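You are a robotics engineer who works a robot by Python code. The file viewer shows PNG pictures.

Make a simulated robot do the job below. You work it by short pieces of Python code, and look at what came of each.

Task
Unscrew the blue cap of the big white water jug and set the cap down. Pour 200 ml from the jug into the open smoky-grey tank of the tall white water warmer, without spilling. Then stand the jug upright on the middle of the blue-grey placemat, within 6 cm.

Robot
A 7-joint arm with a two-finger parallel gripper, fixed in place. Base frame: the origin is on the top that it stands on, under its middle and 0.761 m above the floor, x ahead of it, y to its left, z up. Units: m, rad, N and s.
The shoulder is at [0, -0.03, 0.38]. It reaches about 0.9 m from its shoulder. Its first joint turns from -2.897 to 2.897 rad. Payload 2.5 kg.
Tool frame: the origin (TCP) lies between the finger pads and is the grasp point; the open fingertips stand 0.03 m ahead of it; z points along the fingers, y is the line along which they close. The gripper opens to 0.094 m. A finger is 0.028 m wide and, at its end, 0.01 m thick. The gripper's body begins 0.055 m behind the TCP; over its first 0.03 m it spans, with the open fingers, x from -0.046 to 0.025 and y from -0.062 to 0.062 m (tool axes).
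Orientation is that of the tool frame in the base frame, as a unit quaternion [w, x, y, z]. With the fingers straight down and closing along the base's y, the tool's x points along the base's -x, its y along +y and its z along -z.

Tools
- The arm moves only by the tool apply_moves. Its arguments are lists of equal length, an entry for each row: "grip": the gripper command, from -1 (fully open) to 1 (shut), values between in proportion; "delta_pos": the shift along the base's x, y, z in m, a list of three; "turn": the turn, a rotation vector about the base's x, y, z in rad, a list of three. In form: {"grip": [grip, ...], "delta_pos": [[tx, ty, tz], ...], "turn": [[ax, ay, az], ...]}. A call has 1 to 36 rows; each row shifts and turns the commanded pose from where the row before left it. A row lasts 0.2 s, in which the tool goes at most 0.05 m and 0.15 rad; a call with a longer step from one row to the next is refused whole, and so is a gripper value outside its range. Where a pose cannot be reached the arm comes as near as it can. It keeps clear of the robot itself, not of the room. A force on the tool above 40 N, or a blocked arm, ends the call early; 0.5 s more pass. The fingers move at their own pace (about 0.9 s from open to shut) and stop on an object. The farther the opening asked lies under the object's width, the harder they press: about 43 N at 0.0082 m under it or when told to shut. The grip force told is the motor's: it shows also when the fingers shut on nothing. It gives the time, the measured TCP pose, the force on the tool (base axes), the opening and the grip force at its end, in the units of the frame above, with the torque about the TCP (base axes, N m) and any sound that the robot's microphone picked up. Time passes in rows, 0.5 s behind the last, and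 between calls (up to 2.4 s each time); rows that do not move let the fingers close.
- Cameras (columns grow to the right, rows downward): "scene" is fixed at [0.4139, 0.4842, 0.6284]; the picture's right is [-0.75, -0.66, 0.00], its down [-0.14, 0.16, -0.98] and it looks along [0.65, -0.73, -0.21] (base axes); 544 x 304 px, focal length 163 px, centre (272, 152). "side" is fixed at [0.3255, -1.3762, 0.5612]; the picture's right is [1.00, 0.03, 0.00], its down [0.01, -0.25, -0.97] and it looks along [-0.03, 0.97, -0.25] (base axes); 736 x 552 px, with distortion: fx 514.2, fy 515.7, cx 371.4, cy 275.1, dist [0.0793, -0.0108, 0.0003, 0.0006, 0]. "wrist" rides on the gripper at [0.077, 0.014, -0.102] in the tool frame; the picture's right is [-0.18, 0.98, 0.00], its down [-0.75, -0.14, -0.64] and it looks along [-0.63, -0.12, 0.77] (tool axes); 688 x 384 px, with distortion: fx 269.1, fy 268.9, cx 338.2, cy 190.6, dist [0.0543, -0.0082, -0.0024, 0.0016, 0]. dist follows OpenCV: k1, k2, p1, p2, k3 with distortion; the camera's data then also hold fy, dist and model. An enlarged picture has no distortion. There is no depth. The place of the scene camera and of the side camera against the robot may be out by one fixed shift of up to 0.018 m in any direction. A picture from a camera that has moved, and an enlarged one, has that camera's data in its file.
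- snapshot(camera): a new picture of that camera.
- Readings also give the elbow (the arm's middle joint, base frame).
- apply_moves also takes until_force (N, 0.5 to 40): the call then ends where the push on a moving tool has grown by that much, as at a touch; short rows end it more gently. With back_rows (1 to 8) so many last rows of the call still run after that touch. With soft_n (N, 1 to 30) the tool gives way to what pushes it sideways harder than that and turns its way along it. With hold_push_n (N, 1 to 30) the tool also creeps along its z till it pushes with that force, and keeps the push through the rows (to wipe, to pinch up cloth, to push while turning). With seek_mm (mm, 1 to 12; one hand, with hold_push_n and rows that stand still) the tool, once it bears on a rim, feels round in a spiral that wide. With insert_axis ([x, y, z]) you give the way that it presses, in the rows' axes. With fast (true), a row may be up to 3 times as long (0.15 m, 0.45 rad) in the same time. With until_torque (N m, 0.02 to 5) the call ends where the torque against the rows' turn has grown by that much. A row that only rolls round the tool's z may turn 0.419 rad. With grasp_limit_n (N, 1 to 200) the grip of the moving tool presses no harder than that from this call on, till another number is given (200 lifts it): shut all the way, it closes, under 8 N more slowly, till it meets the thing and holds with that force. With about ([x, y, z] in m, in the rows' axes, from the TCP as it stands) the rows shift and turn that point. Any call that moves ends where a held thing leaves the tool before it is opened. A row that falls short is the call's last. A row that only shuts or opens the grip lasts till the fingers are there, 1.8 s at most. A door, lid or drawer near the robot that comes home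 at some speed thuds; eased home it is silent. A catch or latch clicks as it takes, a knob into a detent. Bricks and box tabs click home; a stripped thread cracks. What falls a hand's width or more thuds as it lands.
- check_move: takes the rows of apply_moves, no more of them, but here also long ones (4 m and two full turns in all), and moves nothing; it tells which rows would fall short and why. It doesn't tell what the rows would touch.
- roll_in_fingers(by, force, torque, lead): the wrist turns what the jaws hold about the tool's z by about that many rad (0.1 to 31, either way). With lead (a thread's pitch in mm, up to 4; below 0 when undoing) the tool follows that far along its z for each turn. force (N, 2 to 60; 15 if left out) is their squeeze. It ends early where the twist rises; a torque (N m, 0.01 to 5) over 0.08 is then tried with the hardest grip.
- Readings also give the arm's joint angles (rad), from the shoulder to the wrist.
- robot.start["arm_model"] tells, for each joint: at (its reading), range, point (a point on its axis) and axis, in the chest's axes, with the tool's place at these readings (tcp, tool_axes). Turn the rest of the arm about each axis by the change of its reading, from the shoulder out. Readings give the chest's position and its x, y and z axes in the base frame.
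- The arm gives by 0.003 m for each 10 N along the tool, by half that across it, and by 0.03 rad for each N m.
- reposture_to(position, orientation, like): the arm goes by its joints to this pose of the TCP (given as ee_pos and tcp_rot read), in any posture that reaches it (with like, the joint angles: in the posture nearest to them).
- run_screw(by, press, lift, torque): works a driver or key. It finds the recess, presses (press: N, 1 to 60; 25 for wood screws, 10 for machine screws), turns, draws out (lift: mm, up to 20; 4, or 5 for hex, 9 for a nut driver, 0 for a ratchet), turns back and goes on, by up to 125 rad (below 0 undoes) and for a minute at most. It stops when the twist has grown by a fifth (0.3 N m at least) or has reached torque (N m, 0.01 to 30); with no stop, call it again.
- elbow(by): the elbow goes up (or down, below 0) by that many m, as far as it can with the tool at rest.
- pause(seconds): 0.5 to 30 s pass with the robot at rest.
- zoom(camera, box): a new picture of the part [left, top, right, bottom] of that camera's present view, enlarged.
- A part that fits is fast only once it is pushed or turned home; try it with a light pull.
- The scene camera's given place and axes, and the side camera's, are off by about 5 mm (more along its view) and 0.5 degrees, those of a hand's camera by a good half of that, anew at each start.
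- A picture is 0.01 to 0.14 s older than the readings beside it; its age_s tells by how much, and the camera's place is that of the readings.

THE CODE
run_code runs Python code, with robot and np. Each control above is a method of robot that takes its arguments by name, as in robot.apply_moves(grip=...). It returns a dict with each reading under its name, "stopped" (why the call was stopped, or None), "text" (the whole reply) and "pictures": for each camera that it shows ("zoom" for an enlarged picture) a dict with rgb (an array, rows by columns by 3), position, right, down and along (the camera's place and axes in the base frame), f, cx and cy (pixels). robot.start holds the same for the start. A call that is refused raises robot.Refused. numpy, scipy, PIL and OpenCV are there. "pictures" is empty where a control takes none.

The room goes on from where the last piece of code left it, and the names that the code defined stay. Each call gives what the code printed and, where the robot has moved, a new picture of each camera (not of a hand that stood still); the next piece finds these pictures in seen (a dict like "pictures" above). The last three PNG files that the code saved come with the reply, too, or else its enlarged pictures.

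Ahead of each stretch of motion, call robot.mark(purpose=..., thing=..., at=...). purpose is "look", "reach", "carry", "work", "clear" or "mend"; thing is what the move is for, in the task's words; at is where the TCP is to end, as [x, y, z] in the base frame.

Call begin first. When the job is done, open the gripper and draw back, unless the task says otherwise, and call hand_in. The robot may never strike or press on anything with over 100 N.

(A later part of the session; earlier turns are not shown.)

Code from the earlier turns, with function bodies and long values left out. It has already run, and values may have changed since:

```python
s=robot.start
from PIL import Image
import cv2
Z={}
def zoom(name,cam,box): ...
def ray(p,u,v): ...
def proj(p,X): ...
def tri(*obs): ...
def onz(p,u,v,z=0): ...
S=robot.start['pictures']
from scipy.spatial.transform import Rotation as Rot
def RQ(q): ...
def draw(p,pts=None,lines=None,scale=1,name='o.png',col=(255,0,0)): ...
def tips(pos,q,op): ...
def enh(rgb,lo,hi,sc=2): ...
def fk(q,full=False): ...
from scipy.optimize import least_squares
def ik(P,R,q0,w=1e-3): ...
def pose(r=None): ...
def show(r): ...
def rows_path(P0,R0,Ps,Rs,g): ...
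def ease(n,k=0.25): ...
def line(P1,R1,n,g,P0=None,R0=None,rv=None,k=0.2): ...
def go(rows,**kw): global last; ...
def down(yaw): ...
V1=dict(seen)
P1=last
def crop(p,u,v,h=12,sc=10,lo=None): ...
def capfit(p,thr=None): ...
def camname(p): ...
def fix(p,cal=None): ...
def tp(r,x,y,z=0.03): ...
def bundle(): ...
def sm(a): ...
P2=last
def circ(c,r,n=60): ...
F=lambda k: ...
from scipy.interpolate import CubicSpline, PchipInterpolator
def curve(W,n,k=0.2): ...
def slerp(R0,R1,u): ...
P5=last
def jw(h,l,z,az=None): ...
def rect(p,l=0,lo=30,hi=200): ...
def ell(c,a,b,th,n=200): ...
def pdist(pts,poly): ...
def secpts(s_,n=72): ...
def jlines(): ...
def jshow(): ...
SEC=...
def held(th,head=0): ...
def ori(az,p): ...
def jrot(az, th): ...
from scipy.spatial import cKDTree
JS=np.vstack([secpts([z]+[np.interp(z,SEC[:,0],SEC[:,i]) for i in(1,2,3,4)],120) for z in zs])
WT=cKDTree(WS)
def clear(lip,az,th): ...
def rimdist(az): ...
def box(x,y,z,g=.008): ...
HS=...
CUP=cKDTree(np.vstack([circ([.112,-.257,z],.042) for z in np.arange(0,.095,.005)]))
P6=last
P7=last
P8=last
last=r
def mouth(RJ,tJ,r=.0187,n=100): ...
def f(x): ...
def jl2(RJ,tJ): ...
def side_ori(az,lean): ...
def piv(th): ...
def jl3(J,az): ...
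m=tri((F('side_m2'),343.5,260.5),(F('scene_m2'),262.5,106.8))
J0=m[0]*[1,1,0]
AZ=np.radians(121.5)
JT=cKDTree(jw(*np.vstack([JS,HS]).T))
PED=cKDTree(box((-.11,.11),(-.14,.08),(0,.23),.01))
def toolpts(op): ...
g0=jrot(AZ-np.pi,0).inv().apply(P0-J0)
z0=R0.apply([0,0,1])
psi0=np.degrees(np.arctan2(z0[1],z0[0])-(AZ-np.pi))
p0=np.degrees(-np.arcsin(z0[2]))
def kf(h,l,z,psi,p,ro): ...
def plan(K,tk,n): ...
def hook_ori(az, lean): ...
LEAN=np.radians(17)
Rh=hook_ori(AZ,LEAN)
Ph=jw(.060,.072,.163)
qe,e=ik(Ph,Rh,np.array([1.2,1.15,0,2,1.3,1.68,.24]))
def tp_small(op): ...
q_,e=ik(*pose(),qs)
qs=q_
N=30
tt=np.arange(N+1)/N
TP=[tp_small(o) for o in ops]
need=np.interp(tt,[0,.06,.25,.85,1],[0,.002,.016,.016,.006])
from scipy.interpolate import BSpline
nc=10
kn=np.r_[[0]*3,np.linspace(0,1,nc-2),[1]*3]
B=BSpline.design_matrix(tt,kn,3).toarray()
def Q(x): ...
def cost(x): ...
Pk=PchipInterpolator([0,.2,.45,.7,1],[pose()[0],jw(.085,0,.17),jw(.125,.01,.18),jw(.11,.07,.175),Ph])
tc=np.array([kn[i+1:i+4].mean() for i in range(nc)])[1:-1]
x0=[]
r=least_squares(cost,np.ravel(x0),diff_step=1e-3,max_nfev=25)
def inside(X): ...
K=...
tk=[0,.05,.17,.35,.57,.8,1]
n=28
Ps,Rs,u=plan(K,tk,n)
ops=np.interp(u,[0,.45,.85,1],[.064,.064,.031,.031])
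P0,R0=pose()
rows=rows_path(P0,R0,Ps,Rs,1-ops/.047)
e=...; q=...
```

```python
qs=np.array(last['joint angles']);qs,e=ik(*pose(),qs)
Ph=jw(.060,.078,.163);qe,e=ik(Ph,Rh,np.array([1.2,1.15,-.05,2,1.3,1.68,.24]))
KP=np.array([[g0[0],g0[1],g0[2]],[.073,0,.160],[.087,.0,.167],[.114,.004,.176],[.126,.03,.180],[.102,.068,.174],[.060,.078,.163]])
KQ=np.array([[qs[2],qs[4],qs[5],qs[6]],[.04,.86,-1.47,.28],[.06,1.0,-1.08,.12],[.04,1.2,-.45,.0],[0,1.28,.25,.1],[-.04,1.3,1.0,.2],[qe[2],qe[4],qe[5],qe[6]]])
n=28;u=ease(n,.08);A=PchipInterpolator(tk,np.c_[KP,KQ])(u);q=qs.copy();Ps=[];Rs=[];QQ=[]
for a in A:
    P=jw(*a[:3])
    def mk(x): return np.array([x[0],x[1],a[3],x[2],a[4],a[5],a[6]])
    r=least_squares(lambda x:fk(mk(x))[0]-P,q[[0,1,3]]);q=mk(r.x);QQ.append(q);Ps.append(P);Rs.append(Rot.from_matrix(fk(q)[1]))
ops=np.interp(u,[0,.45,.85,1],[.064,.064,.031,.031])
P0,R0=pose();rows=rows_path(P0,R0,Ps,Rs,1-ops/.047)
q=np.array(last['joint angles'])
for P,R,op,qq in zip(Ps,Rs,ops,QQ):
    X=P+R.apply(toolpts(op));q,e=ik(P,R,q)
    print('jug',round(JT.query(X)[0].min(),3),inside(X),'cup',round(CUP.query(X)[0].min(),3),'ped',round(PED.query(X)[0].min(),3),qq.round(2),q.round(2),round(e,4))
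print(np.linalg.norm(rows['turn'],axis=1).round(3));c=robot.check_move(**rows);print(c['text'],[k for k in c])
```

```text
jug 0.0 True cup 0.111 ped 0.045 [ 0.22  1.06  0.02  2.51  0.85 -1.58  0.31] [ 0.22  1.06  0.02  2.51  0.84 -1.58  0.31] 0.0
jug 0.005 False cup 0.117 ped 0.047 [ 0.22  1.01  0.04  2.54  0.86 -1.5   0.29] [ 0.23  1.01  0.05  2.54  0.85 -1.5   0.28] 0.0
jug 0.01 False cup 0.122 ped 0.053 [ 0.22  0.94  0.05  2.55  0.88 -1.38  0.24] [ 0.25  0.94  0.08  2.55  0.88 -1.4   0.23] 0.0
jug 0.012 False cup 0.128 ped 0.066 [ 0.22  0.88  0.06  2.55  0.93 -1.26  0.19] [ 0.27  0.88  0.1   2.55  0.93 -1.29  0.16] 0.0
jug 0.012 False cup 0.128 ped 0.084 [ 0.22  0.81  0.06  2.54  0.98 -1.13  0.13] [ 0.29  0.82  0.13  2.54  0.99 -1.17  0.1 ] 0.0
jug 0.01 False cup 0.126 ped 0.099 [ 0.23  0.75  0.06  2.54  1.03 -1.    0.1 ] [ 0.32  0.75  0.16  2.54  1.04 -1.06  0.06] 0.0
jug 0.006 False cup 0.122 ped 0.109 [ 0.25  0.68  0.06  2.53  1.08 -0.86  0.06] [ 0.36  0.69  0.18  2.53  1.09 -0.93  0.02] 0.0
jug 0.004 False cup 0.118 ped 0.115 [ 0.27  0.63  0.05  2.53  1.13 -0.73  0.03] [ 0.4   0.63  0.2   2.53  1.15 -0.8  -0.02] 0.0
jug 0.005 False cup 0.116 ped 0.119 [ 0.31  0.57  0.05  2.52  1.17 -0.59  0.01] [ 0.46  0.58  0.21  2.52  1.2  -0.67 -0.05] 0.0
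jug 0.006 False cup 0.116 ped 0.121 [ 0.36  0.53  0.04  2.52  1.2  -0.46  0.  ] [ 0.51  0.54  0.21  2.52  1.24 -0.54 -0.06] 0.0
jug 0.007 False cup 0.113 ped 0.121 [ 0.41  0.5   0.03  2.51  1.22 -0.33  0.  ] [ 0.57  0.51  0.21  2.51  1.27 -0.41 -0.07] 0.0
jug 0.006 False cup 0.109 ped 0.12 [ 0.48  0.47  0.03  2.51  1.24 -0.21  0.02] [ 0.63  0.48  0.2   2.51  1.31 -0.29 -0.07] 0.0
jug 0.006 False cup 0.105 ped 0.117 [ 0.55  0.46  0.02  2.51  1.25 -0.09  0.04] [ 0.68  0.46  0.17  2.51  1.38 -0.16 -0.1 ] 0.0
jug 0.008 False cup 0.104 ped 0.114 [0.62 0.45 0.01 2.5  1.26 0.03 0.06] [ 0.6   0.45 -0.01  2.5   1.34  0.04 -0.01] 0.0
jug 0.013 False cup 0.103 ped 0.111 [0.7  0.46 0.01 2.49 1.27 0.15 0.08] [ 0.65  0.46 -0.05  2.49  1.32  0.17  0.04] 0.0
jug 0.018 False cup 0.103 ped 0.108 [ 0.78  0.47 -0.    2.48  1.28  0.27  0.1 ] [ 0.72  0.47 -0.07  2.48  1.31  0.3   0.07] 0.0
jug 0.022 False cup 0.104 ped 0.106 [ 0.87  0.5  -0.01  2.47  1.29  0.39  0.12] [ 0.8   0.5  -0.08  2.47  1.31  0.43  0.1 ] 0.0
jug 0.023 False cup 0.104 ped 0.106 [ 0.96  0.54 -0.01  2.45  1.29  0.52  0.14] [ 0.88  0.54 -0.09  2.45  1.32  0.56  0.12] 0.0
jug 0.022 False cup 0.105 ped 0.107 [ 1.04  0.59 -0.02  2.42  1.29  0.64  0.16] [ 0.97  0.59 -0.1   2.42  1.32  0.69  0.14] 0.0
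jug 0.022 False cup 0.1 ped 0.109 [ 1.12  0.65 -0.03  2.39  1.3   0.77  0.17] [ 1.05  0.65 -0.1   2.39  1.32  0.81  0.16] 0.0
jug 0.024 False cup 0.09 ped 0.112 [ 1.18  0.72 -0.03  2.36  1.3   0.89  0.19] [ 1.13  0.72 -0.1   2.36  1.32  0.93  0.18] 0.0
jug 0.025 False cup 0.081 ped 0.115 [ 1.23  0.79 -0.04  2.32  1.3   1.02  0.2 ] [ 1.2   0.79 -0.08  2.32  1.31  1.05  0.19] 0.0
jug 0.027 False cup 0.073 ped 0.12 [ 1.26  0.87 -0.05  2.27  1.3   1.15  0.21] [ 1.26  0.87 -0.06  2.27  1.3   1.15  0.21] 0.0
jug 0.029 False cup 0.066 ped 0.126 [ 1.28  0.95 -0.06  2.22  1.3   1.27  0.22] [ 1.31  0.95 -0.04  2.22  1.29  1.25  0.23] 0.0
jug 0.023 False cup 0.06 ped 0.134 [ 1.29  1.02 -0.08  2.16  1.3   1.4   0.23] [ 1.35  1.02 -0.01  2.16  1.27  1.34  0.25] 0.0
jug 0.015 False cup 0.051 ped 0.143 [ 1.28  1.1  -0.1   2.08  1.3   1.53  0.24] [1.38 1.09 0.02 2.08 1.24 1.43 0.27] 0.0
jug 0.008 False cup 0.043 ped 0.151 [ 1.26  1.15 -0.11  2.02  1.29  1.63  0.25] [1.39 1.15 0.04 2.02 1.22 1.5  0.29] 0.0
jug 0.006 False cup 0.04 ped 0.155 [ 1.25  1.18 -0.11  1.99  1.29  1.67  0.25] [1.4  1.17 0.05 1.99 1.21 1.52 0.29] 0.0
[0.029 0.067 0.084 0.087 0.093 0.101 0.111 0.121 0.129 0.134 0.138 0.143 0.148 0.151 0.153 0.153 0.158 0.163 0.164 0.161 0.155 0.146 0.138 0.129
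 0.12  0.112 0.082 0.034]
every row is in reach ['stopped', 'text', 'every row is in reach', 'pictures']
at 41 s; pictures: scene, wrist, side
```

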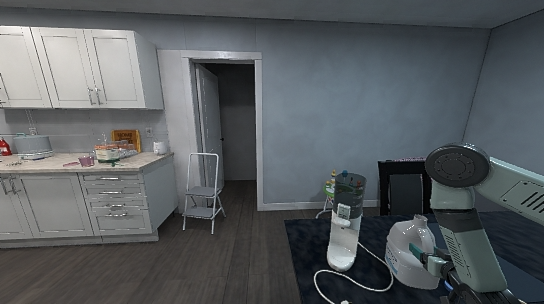

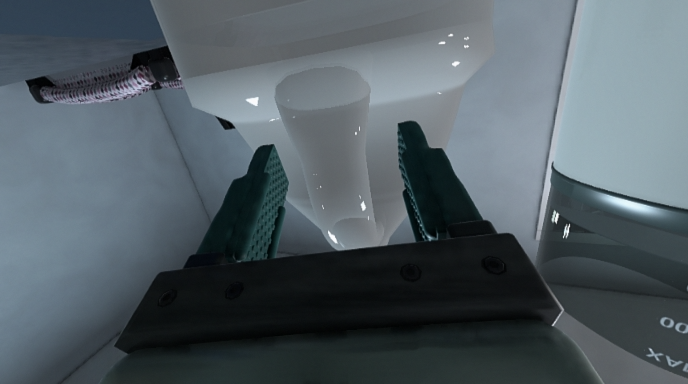

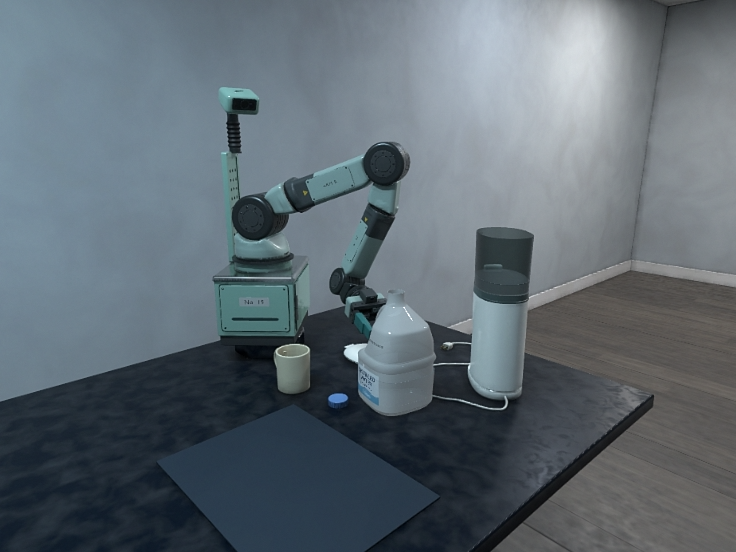

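```python
Ph=jw(.063,.078,.164);qe,e=ik(Ph,Rh,np.array([1.2,1.15,-.05,2,1.3,1.68,.24]))
KP=np.array([[g0[0],g0[1],g0[2]],[.073,0,.160],[.089,-.004,.168],[.121,-.004,.180],[.131,.028,.184],[.103,.068,.175],[.063,.078,.164]])
KQ=np.array([[qs[2],qs[4],qs[5],qs[6]],[.04,.86,-1.47,.28],[.06,1.02,-1.08,.12],[.04,1.2,-.45,.0],[0,1.28,.25,.1],[-.04,1.3,1.0,.2],[qe[2],qe[4],qe[5],qe[6]]])
tk=[0,.045,.15,.33,.56,.8,1]
n=31;u=ease(n,.06);A=PchipInterpolator(tk,np.c_[KP,KQ])(u);q=qs.copy();Ps=[];Rs=[];QQ=[]
for a in A:
    P=jw(*a[:3])
    def mk(x): return np.array([x[0],x[1],a[3],x[2],a[4],a[5],a[6]])
    r=least_squares(lambda x:fk(mk(x))[0]-P,q[[0,1,3]]);q=mk(r.x);QQ.append(q);Ps.append(P);Rs.append(Rot.from_matrix(fk(q)[1]))
ops=np.interp(u,[0,.08,.2,.4,.85,1],[.065,.065,.074,.074,.031,.031])
P0,R0=pose();rows=rows_path(P0,R0,Ps,Rs,1-ops/.047)
q=np.array(last['joint angles'])
for P,R,op,qq in zip(Ps,Rs,ops,QQ):
    T_=toolpts(op);X=P+R.apply(T_);q,e=ik(P,R,q);d=JT.query(X)[0]
    print('jug',round(d.min(),3),T_[d.argmin()].round(3),inside(X),'cup',round(CUP.query(X)[0].min(),3),q.round(2),round(e,4))
print(np.linalg.norm(rows['turn'],axis=1).round(3));c=robot.check_move(**rows);print(c['text'])
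```

```text
jug 0.001 [0.014 0.042 0.03 ] True cup 0.111 [ 0.22  1.06  0.02  2.52  0.84 -1.57  0.31] 0.0
jug 0.006 [0.006 0.032 0.03 ] False cup 0.118 [ 0.24  1.    0.05  2.54  0.86 -1.48  0.27] 0.0
jug 0.011 [-0.014  0.038  0.03 ] False cup 0.124 [ 0.25  0.93  0.08  2.55  0.9  -1.38  0.21] 0.0
jug 0.014 [-0.014  0.039  0.03 ] False cup 0.13 [ 0.27  0.86  0.12  2.54  0.96 -1.27  0.14] 0.0
jug 0.017 [-0.014  0.045  0.03 ] False cup 0.128 [ 0.29  0.8   0.15  2.54  1.02 -1.15  0.09] 0.0
jug 0.017 [-0.014  0.036  0.03 ] False cup 0.125 [ 0.32  0.74  0.17  2.54  1.07 -1.04  0.05] 0.0
jug 0.015 [-0.014  0.037  0.03 ] False cup 0.12 [ 0.35  0.68  0.19  2.54  1.11 -0.93  0.01] 0.0
jug 0.015 [-0.014  0.037  0.03 ] False cup 0.118 [ 0.39  0.63  0.21  2.54  1.16 -0.82 -0.02] 0.0
jug 0.017 [-0.014  0.037  0.03 ] False cup 0.117 [ 0.43  0.58  0.22  2.54  1.2  -0.71 -0.05] 0.0
jug 0.019 [-0.014  0.037  0.03 ] False cup 0.118 [ 0.48  0.54  0.23  2.53  1.23 -0.59 -0.06] 0.0
jug 0.02 [-0.014  0.037  0.03 ] False cup 0.118 [ 0.53  0.51  0.23  2.53  1.26 -0.48 -0.07] 0.0
jug 0.019 [-0.014  0.037  0.03 ] False cup 0.114 [ 0.58  0.48  0.23  2.52  1.29 -0.37 -0.08] 0.0
jug 0.017 [-0.014  0.046  0.03 ] False cup 0.111 [ 0.63  0.46  0.22  2.52  1.33 -0.26 -0.08] 0.0
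jug 0.013 [-0.014  0.045  0.03 ] False cup 0.109 [ 0.68  0.45  0.19  2.52  1.39 -0.15 -0.11] 0.0
jug 0.012 [-0.014  0.043  0.03 ] False cup 0.107 [ 0.81  0.45  0.25  2.51  1.63 -0.08 -0.32] 0.0
jug 0.014 [-0.014  0.041  0.03 ] False cup 0.105 [ 1.12  0.49  0.52  2.51  1.86 -0.12 -0.55] 0.0
jug 0.018 [-0.014  0.04   0.03 ] False cup 0.105 [ 1.37  0.56  0.72  2.5   1.99 -0.16 -0.67] 0.0
jug 0.022 [-0.014  0.038  0.03 ] False cup 0.106 [ 1.56  0.66  0.86  2.49  2.09 -0.2  -0.76] 0.0
jug 0.025 [0.002 0.037 0.03 ] False cup 0.106 [ 1.72  0.76  0.96  2.48  2.16 -0.24 -0.82] 0.0
jug 0.025 [0.01  0.035 0.03 ] False cup 0.106 [ 1.85  0.88  1.03  2.46  2.22 -0.27 -0.88] 0.0
jug 0.024 [0.014 0.033 0.03 ] False cup 0.106 [ 1.96  0.99  1.08  2.44  2.27 -0.31 -0.93] 0.0
jug 0.023 [0.014 0.032 0.03 ] False cup 0.104 [ 2.06  1.11  1.12  2.41  2.32 -0.35 -0.97] 0.0
jug 0.024 [0.014 0.03  0.03 ] False cup 0.095 [ 2.14  1.24  1.14  2.38  2.36 -0.39 -1.02] 0.0
jug 0.025 [0.014 0.028 0.03 ] False cup 0.086 [ 2.21  1.36  1.16  2.34  2.41 -0.44 -1.07] 0.0
jug 0.026 [0.014 0.027 0.03 ] False cup 0.079 [ 2.27  1.48  1.17  2.31  2.45 -0.49 -1.11] 0.0
jug 0.027 [0.014 0.026 0.03 ] False cup 0.072 [ 2.32  1.59  1.18  2.26  2.5  -0.54 -1.17] 0.0
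jug 0.029 [0.014 0.02  0.03 ] False cup 0.065 [ 2.36  1.7   1.19  2.21  2.54 -0.6  -1.22] 0.0
jug 0.024 [-0.014  0.026  0.03 ] False cup 0.06 [ 2.39  1.8   1.2   2.16  2.58 -0.67 -1.27] 0.0
jug 0.017 [-0.014  0.026  0.03 ] False cup 0.053 [ 2.41  1.9   1.21  2.09  2.63 -0.74 -1.32] 0.0
jug 0.011 [-0.014  0.026  0.03 ] False cup 0.043 [ 2.41  1.98  1.23  2.03  2.67 -0.82 -1.37] 0.0
jug 0.009 [-0.014  0.026  0.03 ] False cup 0.04 [ 2.4   2.01  1.24  2.    2.68 -0.86 -1.4 ] 0.0
[0.034 0.079 0.084 0.089 0.094 0.097 0.1   0.103 0.107 0.111 0.115 0.12  0.124 0.127 0.13  0.132 0.132 0.133 0.137 0.139 0.139 0.137 0.134 0.128
 0.123 0.117 0.111 0.105 0.1   0.089 0.037]
every row is in reach
at 41 s; pictures: scene, wrist, side
```

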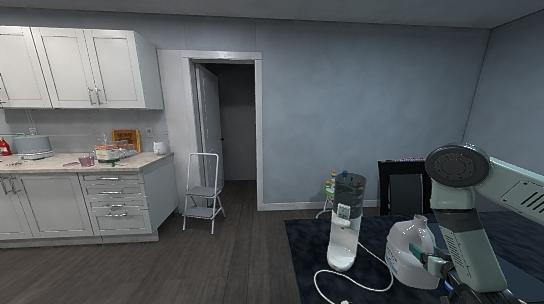

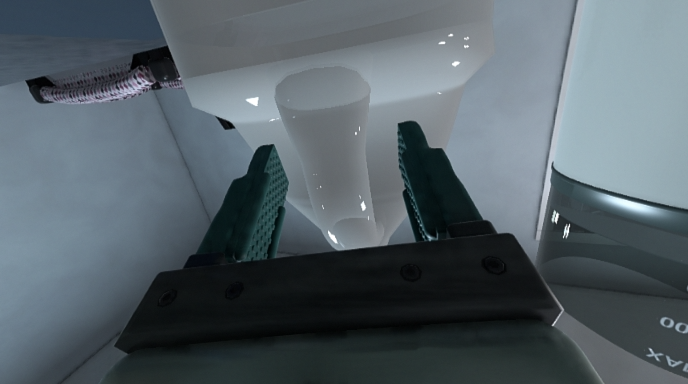

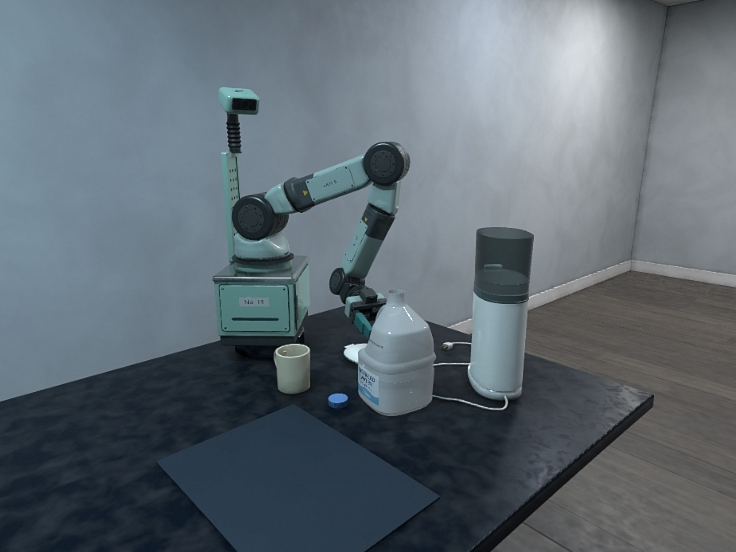

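```python
def linpath(qa,qb,op,m=16):
    for a in np.linspace(0,1,m):
        p,r=fk(qa+(qb-qa)*a);X=p+toolpts(op)@r.T
        print(jrot(AZ-np.pi,0).inv().apply(p-J0).round(3),'jug',round(JT.query(X)[0].min(),3),inside(X),'cup',round(CUP.query(X)[0].min(),3),'minz',X[:,2].min().round(3))
for i in(10,12):
    print(i,QQ[i].round(2));linpath(QQ[i],qe,.06,12)
print('short');linpath(QQ[10],QQ[21],.07,8)
```

```text
10 [ 0.35  0.5   0.04  2.53  1.21 -0.39  0.  ]
[ 0.122 -0.004  0.18 ] jug 0.019 False cup 0.124 minz 0.143
[ 0.128 -0.002  0.154] jug 0.02 False cup 0.108 minz 0.117
[ 0.133 -0.002  0.133] jug 0.02 False cup 0.105 minz 0.099
[ 0.137 -0.004  0.118] jug 0.012 False cup 0.107 minz 0.084
[ 0.137 -0.007  0.109] jug 0.001 False cup 0.103 minz 0.075
[ 0.134 -0.009  0.106] jug 0.0 False cup 0.097 minz 0.072
[ 0.127 -0.008  0.108] jug 0.0 False cup 0.083 minz 0.073
[ 0.117 -0.003  0.114] jug 0.001 True cup 0.069 minz 0.079
[0.104 0.007 0.123] jug 0.0 True cup 0.058 minz 0.09
[0.09  0.023 0.136] jug 0.0 True cup 0.049 minz 0.104
[0.076 0.047 0.15 ] jug 0.0 True cup 0.044 minz 0.109
[0.063 0.078 0.164] jug 0.0 True cup 0.04 minz 0.102
12 [ 0.46  0.45  0.03  2.52  1.24 -0.18  0.02]
[0.127 0.003 0.182] jug 0.017 False cup 0.116 minz 0.144
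[0.13  0.    0.162] jug 0.019 False cup 0.111 minz 0.126
[ 0.131 -0.003  0.146] jug 0.02 False cup 0.113 minz 0.11
[ 0.131 -0.006  0.135] jug 0.007 False cup 0.116 minz 0.099
[ 0.129 -0.008  0.128] jug 0.001 False cup 0.111 minz 0.093
[ 0.124 -0.009  0.125] jug 0.0 False cup 0.103 minz 0.093
[ 0.117 -0.006  0.126] jug 0.001 False cup 0.09 minz 0.093
[0.107 0.    0.13 ] jug 0.0 True cup 0.076 minz 0.097
[0.096 0.012 0.137] jug 0.0 True cup 0.064 minz 0.105
[0.084 0.028 0.145] jug 0.001 True cup 0.055 minz 0.115
[0.073 0.05  0.154] jug 0.0 True cup 0.047 minz 0.112
[0.063 0.078 0.164] jug 0.0 True cup 0.04 minz 0.102
short
[ 0.122 -0.004  0.18 ] jug 0.019 False cup 0.119 minz 0.142
[0.127 0.011 0.165] jug 0.01 False cup 0.097 minz 0.128
[0.131 0.022 0.155] jug 0.011 False cup 0.084 minz 0.119
[0.134 0.03  0.15 ] jug 0.016 False cup 0.079 minz 0.115
[0.134 0.036 0.15 ] jug 0.02 False cup 0.082 minz 0.114
[0.131 0.041 0.155] jug 0.02 False cup 0.088 minz 0.12
[0.125 0.048 0.165] jug 0.014 False cup 0.095 minz 0.131
[0.116 0.058 0.179] jug 0.014 False cup 0.104 minz 0.146
at 41 s; pictures: none, as the robot has not moved
```

```python
robot.mark(purpose='mend',thing='handle of the water jug (new grip from the side)',at=[float(a) for a in Ph])
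P0,R0=pose()
r=go(rows_path(P0,R0,Ps[:13],Rs[:13],1-ops[:13]/.047))
qa=np.array(last['joint angles']);qb=QQ[16].copy()
linpath(qa,qb,.07,6)
ok=True
for a in np.linspace(0,1,8):
    p,rr=fk(qa+(qb-qa)*a);X=p+toolpts(.07)@rr.T;ok&=JT.query(X)[0].min()>.008 and not inside(X)
print(ok)
def quat(R): x,y,z,w=R.as_quat();return [float(w),float(x),float(y),float(z)]
if ok and not last['stopped']:
    last=robot.reposture_to(position=[float(a) for a in Ps[16]],orientation=quat(Rs[16]),like=[float(a) for a in qb]);show(last)
    if last['joint angles'][5]>.1:
        P0,R0=pose();rows=rows_path(P0,R0,Ps[17:],Rs[17:],1-ops[17:]/.047)
        r=go(rows)
        zoom('wrist_k','wrist',[200,40,480,260])
        draw(F('wrist_k'),lines=jl3(J0,AZ)[3:],scale=2,name='a.png');Image.fromarray(enh(Z['wrist_k']['rgb'],20,200,2)).save('b.png')
```

```text
{'stopped': None, 'clock': 44.9, 'ee_pos': [0.285, -0.2014, 0.1763], 'tcp_rot': [0.123, 0.758, 0.641, -0.018], 'contact_force': [0.1, -0.1, -0.2], 'moment': [0.0, 0.01, -0.01], 'opening': 0.0725, 'grip_force': 0.0, 'joint angles': [0.648, 0.478, 0.208, 2.508, 1.337, -0.229, -0.091], 'elbow': [0.1648, -0.1473, 0.6891], "joints allow a turn about the tool's z of": [3.142, -5.76]}
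[0.126 0.003 0.177] jug 0.015 False cup 0.109 minz 0.138
[0.127 0.008 0.176] jug 0.011 False cup 0.105 minz 0.137
[0.128 0.013 0.176] jug 0.009 False cup 0.102 minz 0.138
[0.129 0.018 0.178] jug 0.009 False cup 0.101 minz 0.14
[0.13  0.022 0.18 ] jug 0.01 False cup 0.101 minz 0.142
[0.131 0.027 0.184] jug 0.013 False cup 0.102 minz 0.145
True
{'stopped': None, 'clock': 46.0, 'ee_pos': [0.2628, -0.2104, 0.184], 'tcp_rot': [0.028, 0.859, 0.497, 0.121], 'contact_force': [0.7, 0.2, -0.5], 'moment': [-0.02, -0.02, 0.0], 'opening': 0.0725, 'grip_force': 0.0, 'joint angles': [0.724, 0.443, -0.012, 2.506, 1.304, 0.225, 0.073], 'elbow': [0.1415, -0.1588, 0.6955]}
{'stopped': None, 'clock': 49.3, 'ee_pos': [0.2543, -0.2921, 0.1635], 'tcp_rot': [-0.292, 0.701, 0.088, 0.645], 'contact_force': [0.7, 0.5, -0.4], 'moment': [0.05, -0.02, 0.02], 'opening': 0.0313, 'grip_force': 0.0, 'joint angles': [1.421, 1.173, 0.07, 2.0, 1.196, 1.503, 0.293], 'elbow': [0.0527, -0.3774, 0.49], "joints allow a turn about the tool's z of": [2.793, -4.712]}
wrist_k {'position': array([ 0.1886, -0.3795,  0.2327]), 'right': array([ 0.4661, -0.7529, -0.4647]), 'down': array([-0.7313, -0.0322, -0.6814]), 'along': array([ 0.498 ,  0.6575, -0.5655]), 'f': np.float64(473.8), 'cx': np.float64(341.4), 'cy': np.float64(260.1), 'age_s': np.float64(0.04)} (382, 688, 3)
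at 49 s; pictures: scene, wrist, side, a.png, b.png
```

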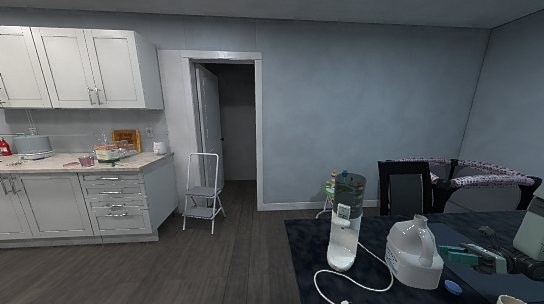

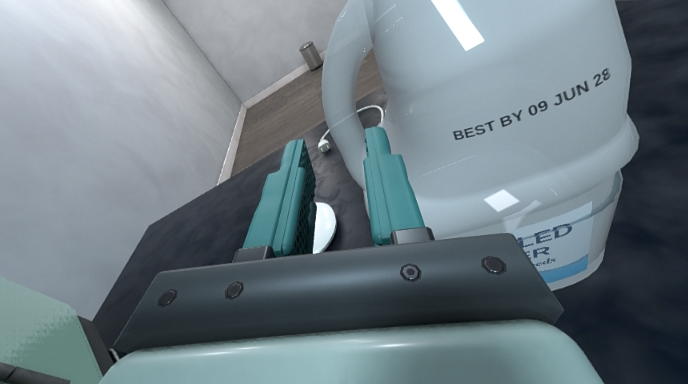

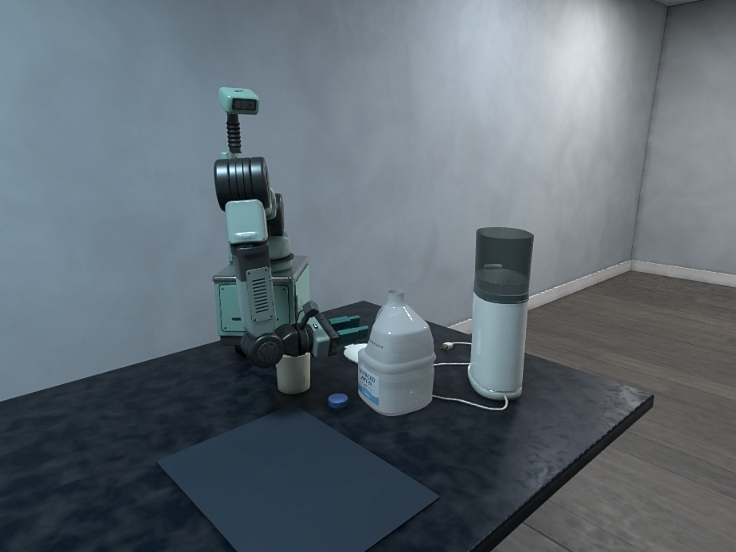

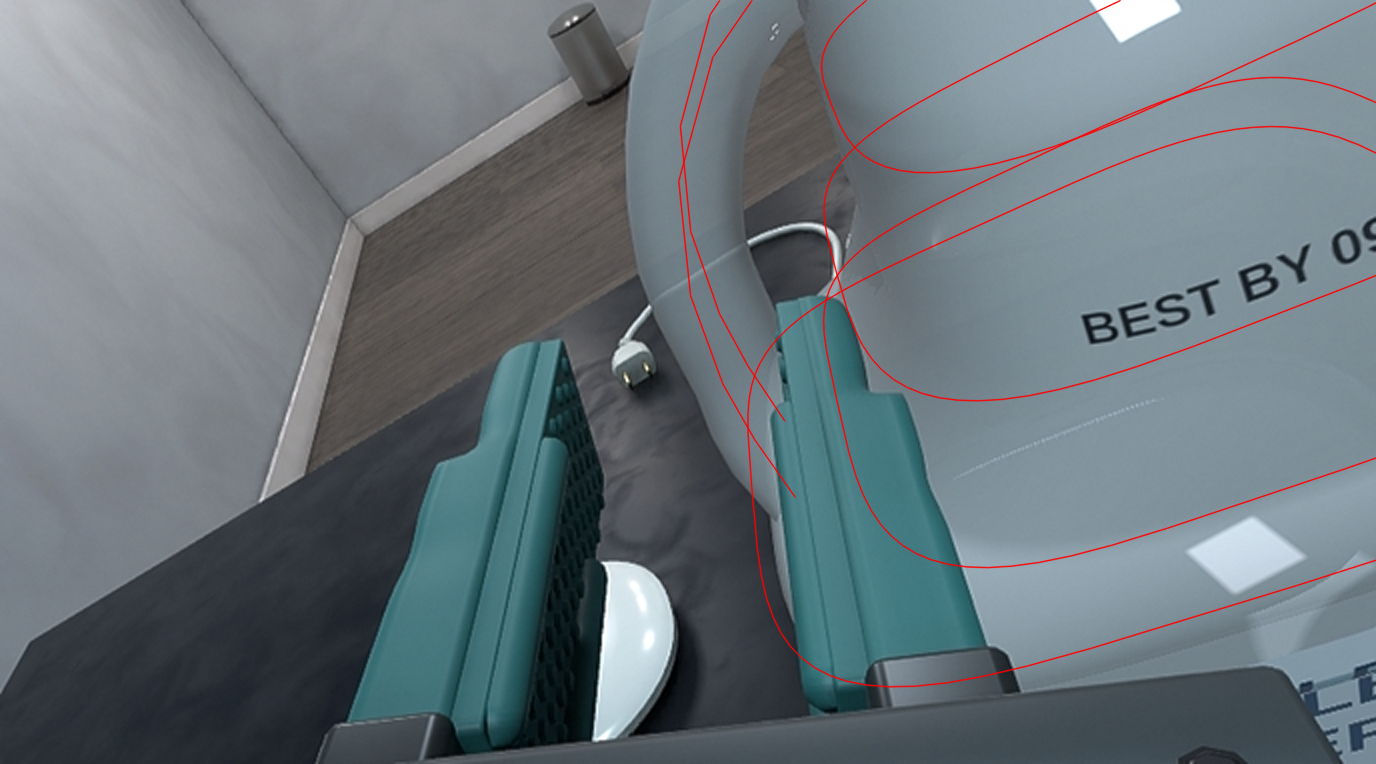

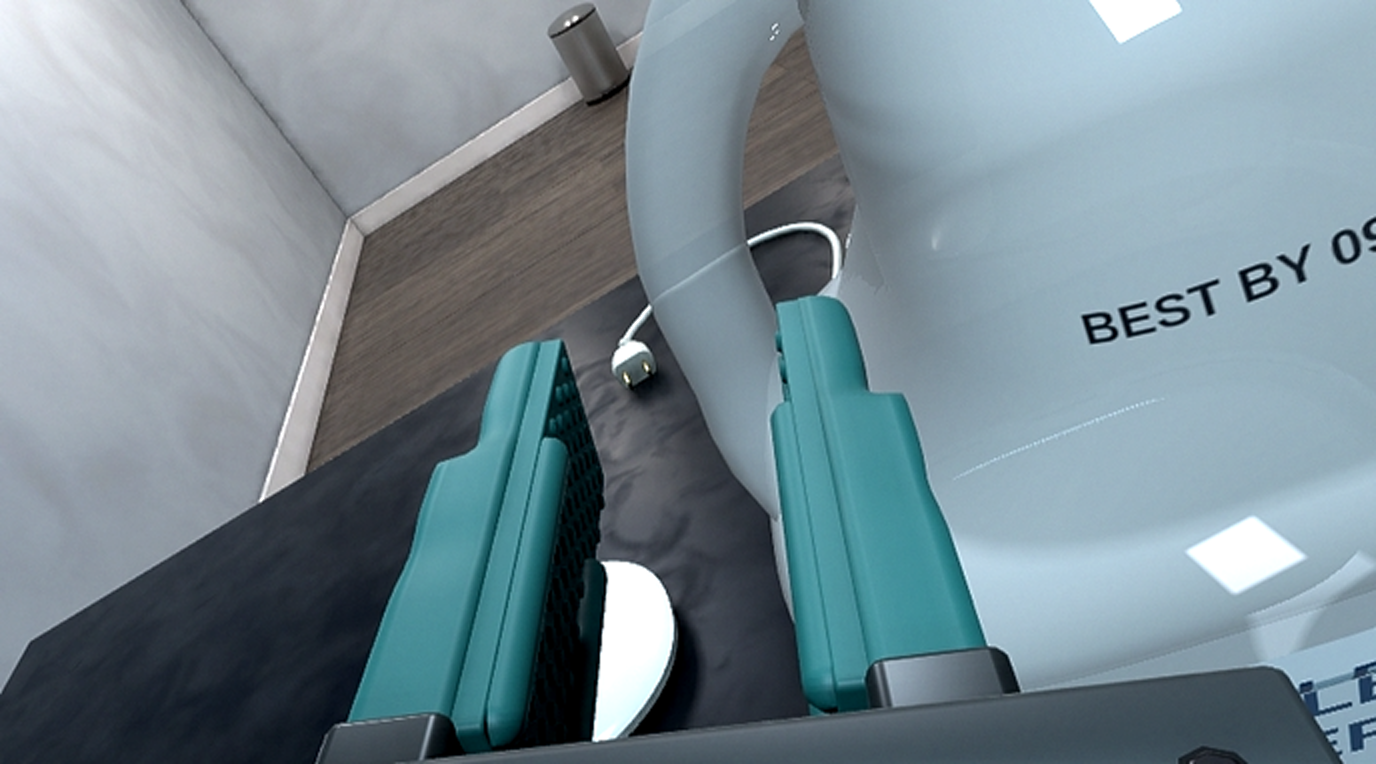

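```python
def rect2(p,l,fing,lo=20,hi=200):
    g=.0001;h0,h1,z0,z1=.0,.1,.11,.22
    hh,zz=np.meshgrid(np.arange(h0,h1,g),np.arange(z1,z0,-g))
    uv=proj(p,jw(hh.ravel(),hh.ravel()*0+l,zz.ravel())).reshape(*hh.shape,2).astype(np.float32)
    im=cv2.remap(enh(p['rgb'],lo,hi,1),uv[...,0],uv[...,1],cv2.INTER_CUBIC)
    for h in np.arange(h0,h1,.01):
        x=int(round((h-h0)/g));im[::8,x]=(255,0,0);cv2.putText(im,'%d'%round(h*1e3),(x+2,12),0,.5,(255,80,0))
    for z in np.arange(z0+.01,z1,.01):
        y=int(round((z1-z)/g));im[y,::8]=(255,0,0);cv2.putText(im,'%d'%round(z*1e3),(2,y-2),0,.5,(255,80,0))
    for L in fing:
        Y=jrot(AZ-np.pi,0).inv().apply(L-J0);cv2.polylines(im,[np.round(np.c_[(Y[:,0]-h0)/g,(z1-Y[:,2])/g]).astype(np.int32)],False,(0,255,0),1)
    return im
zoom('wrist_k2','wrist',[270,0,450,200])
P,R=pose()
Image.fromarray(rect2(F('wrist_k2'),0,tips(P,quat(R),.0313))).save('a.png')
draw(F('wrist_k'),lines=tips(P,quat(R),.0313),scale=2,name='b.png')
print(jrot(AZ-np.pi,0).inv().apply(F('wrist_k2')['position']-J0),jrot(AZ-np.pi,0).inv().apply(P-J0))
zoom('scene_k','scene',[385,205,455,290]);draw(F('scene_k'),lines=jl3(J0,AZ),scale=2.5,name='c.png');
```

```text
wrist_k2 {'position': array([ 0.1886, -0.3795,  0.2327]), 'right': array([ 0.4661, -0.7529, -0.4647]), 'down': array([-0.7313, -0.0322, -0.6814]), 'along': array([ 0.498 ,  0.6575, -0.5655]), 'f': np.float64(528.3), 'cx': np.float64(302.1), 'cy': np.float64(363.6), 'age_s': np.float64(0.04)} (382, 688, 3)
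[0.0231 0.1785 0.2364] [0.0651 0.0772 0.1635]
scene_k {'position': array([0.4139, 0.4842, 0.6284]), 'right': array([-0.7506, -0.6608,  0.    ]), 'down': array([-0.1413,  0.1605, -0.9769]), 'along': array([ 0.6455, -0.7332, -0.2139]), 'f': np.float64(583.0), 'cx': np.float64(-257.3), 'cy': np.float64(-189.6), 'age_s': np.float64(0.035)} (304, 544, 3)
at 49 s; pictures: a.png, b.png, c.png
```

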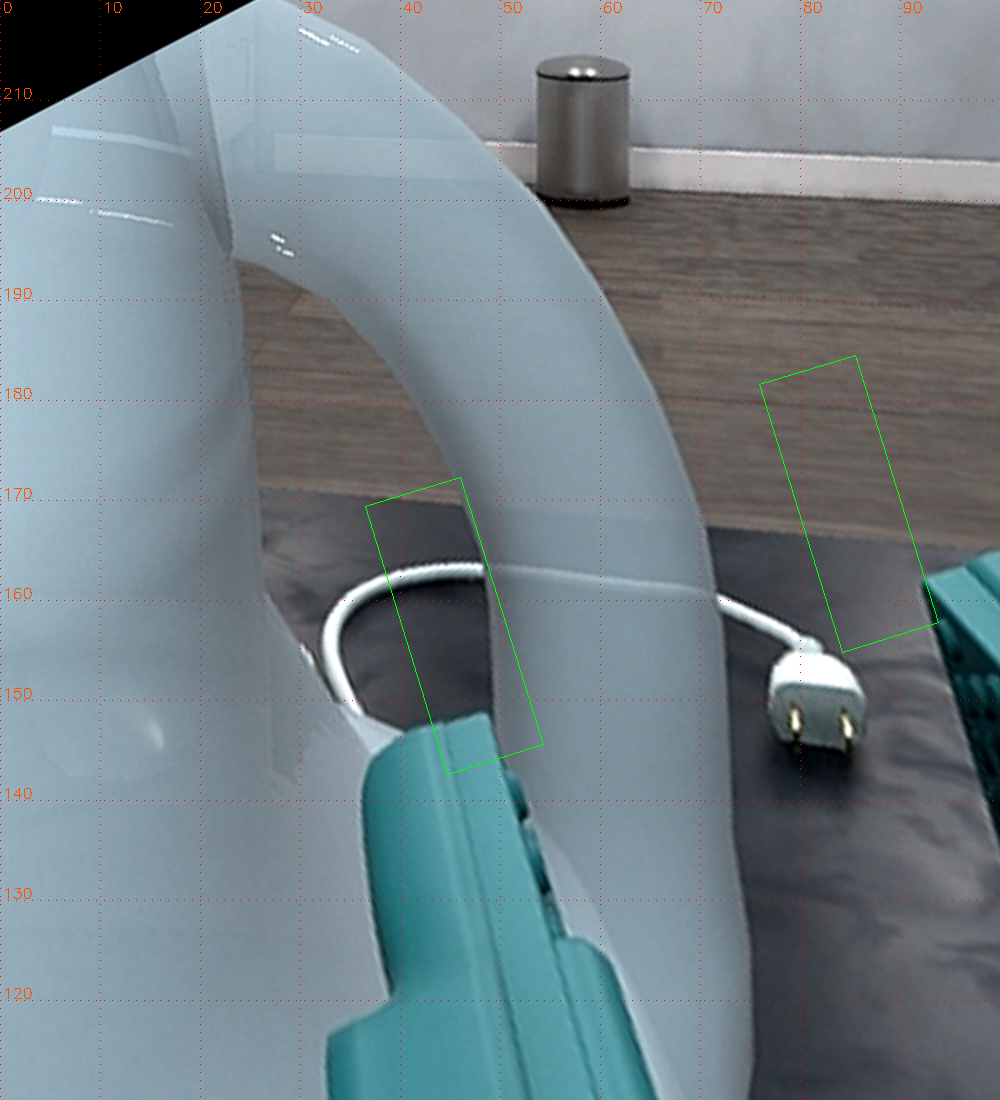

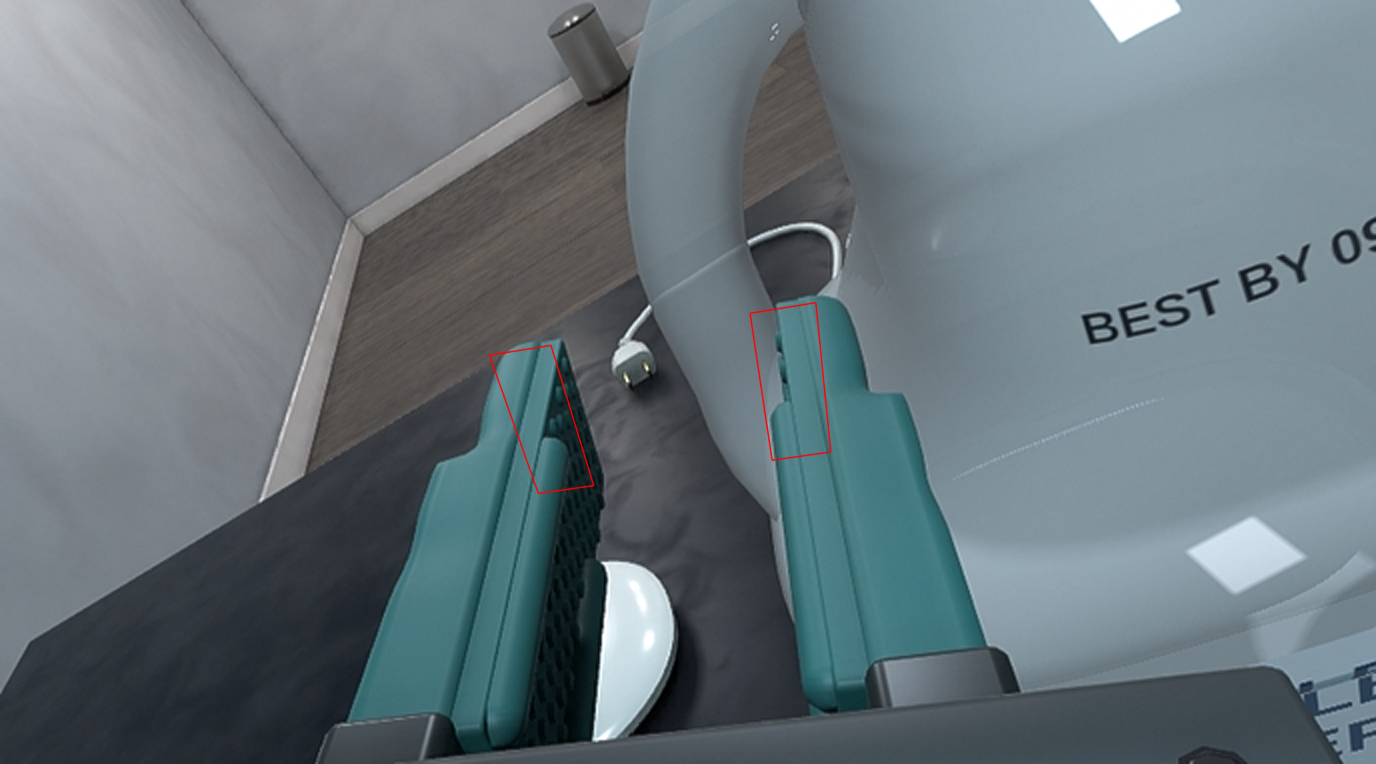

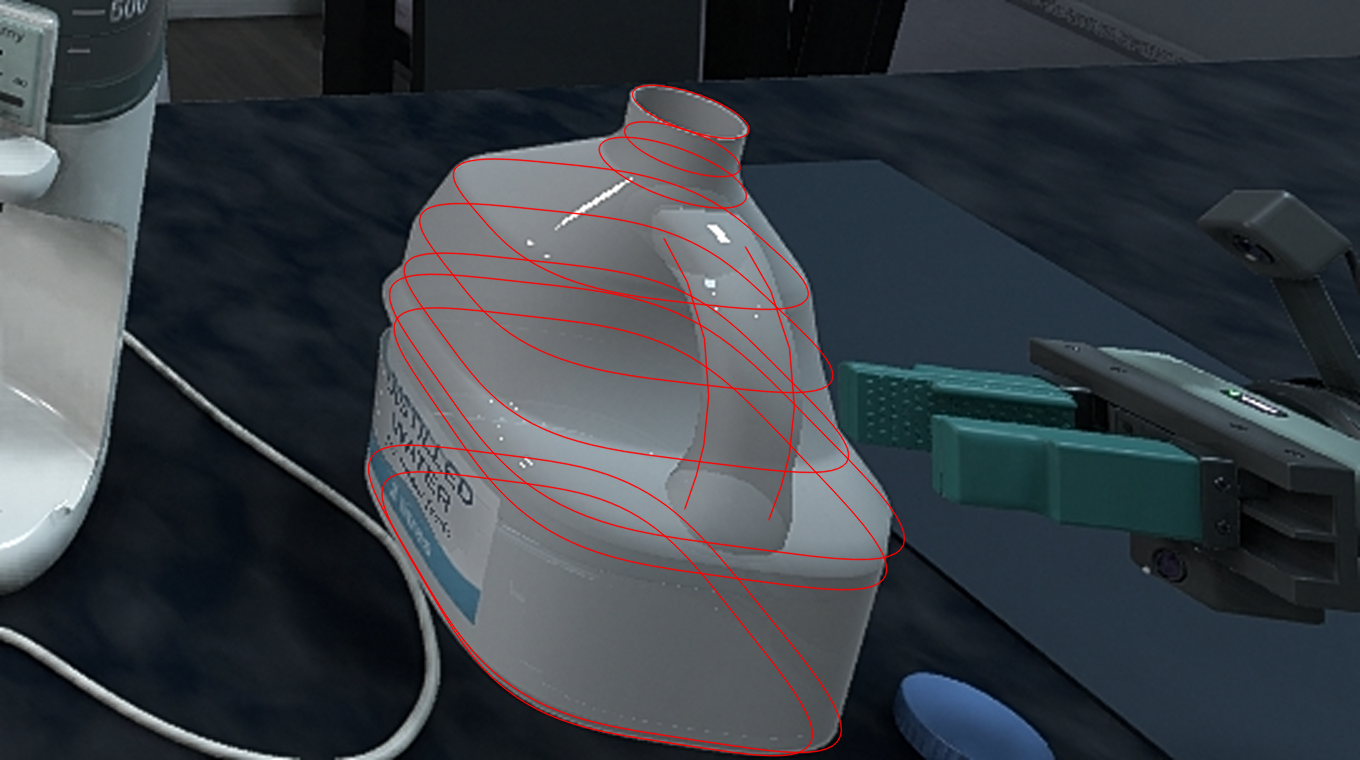

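```python
r=robot.snapshot(camera='wrist');print(r['text']);print({a:b for a,b in r['pictures']['wrist'].items() if a!='rgb'})
def camB(p): return np.stack([p['right'],p['down'],p['along']],1)
Pst,Rst=pose(s);CT=Rst.inv().apply(S['wrist']['position']-Pst);CB=Rst.inv().as_matrix()@camB(S['wrist'])
def tcp_from_cam(p):
    R=Rot.from_matrix(camB(p)@CB.T);return p['position']-R.apply(CT),R
for k in('wrist_k','wrist_l2','wrist_h','wrist_g2','wrist_prof'): P_,R_=tcp_from_cam(Z[k]);print(k,P_,np.round(quat(R_),4))
print(last['ee_pos'],last['tcp_rot'],Ph,np.round(quat(Rh),4))
print(fk(last['joint angles'])[0])
```

```text
taken
{'position': array([ 0.1886, -0.3795,  0.2327]), 'right': array([ 0.4661, -0.7529, -0.4647]), 'down': array([-0.7313, -0.0322, -0.6814]), 'along': array([ 0.498 ,  0.6575, -0.5655]), 'f': 269.1, 'cx': 338.2, 'cy': 190.6, 'fy': 268.9, 'dist': array([ 0.0543, -0.0082, -0.0024,  0.0016,  0.    ]), 'model': 'radial', 'age_s': 0.04}
wrist_k [ 0.2569 -0.296   0.1643] [-0.2924  0.7001  0.0893  0.6453]
wrist_l2 [ 0.3224 -0.2529  0.1573] [ 0.5171  0.4086  0.6813 -0.3185]
wrist_h [ 0.3428 -0.2517  0.1677] [ 0.5057  0.4192  0.6864 -0.3119]
wrist_g2 [ 0.3949 -0.3577  0.2745] [-0.0041  0.9681 -0.2506 -0.0004]
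wrist_prof [ 0.248  -0.3225  0.2492] [-0.0015 -0.5855  0.8107  0.0012]
[0.2543, -0.2921, 0.1635] [-0.292, 0.701, 0.088, 0.645] [ 0.2547 -0.2943  0.164 ] [-0.2904  0.7015  0.0892  0.6447]
[ 0.2551 -0.2929  0.1635]
at 49 s; pictures: none, as the robot has not moved
```

```python
prs=[(S['wrist'],s),(V1['wrist'],P1),(Z['wrist_g2'],P2),(Z['wrist_prof'],P5),(Z['wrist_h'],P6),(Z['wrist_ref'],P7),(Z['wrist_l1'],P8),(Z['wrist_k'],last)]
cts=np.array([pose(r_)[1].inv().apply(p['position']-pose(r_)[0]) for p,r_ in prs]);print(cts,cts.mean(0))
CT=np.array([.077,.014,-.102])
def intool(p,dy=0):
    q=dict(p);q['position']=CT.copy();q['right'],q['down'],q['along']=CB.T;q=fix(q);q['position']=q['position']+[0,dy,0];return q
T0=lambda op:tips([0,0,0],[1,0,0,0],op)
a=draw(intool(Z['wrist_k']),lines=T0(.0313),scale=2,name='a.png');b=draw(intool(Z['wrist_g2']),lines=T0(.0663),scale=2,name='b.png')
Image.fromarray(np.vstack([a[250:560,150:1150],b[100:480,150:1150]])).save('b.png')
def rect3(p,zt_,fing,lo=20,hi=200):
    g=.0001;y0,y1,x0,x1=-.04,.055,-.045,.05
    yy,xx=np.meshgrid(np.arange(y0,y1,g),np.arange(x1,x0,-g))
    uv=proj(p,np.c_[xx.ravel(),yy.ravel(),xx.ravel()*0+zt_]).reshape(*yy.shape,2).astype(np.float32)
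    im=cv2.remap(enh(p['rgb'],lo,hi,1),uv[...,0],uv[...,1],cv2.INTER_CUBIC)
    for y in np.arange(y0,y1,.01):
        c=int(round((y-y0)/g));im[::8,c]=(255,0,0);cv2.putText(im,'%d'%round(y*1e3),(c+2,12),0,.5,(255,80,0))
    for x in np.arange(-.04,x1,.01):
        c=int(round((x1-x)/g));im[c,::8]=(255,0,0);cv2.putText(im,'%d'%round(x*1e3),(2,c-2),0,.5,(255,80,0))
    for Y in fing: cv2.polylines(im,[np.round(np.c_[(Y[:,1]-y0)/g,(x1-Y[:,0])/g]).astype(np.int32)],False,(0,255,0),1)
    return im
Image.fromarray(rect3(intool(Z['wrist_k2']),.078,T0(.0313))).save('a.png')
```

```text
[[ 0.0761  0.0134 -0.1017]
 [ 0.0774  0.0137 -0.1028]
 [ 0.0775  0.0143 -0.1016]
 [ 0.0776  0.0151 -0.1009]
 [ 0.0781  0.0155 -0.1013]
 [ 0.0759  0.0149 -0.1018]
 [ 0.0765  0.015  -0.1004]
 [ 0.0782  0.0178 -0.1015]] [ 0.0772  0.015  -0.1015]
at 49 s; pictures: b.png, a.png
```

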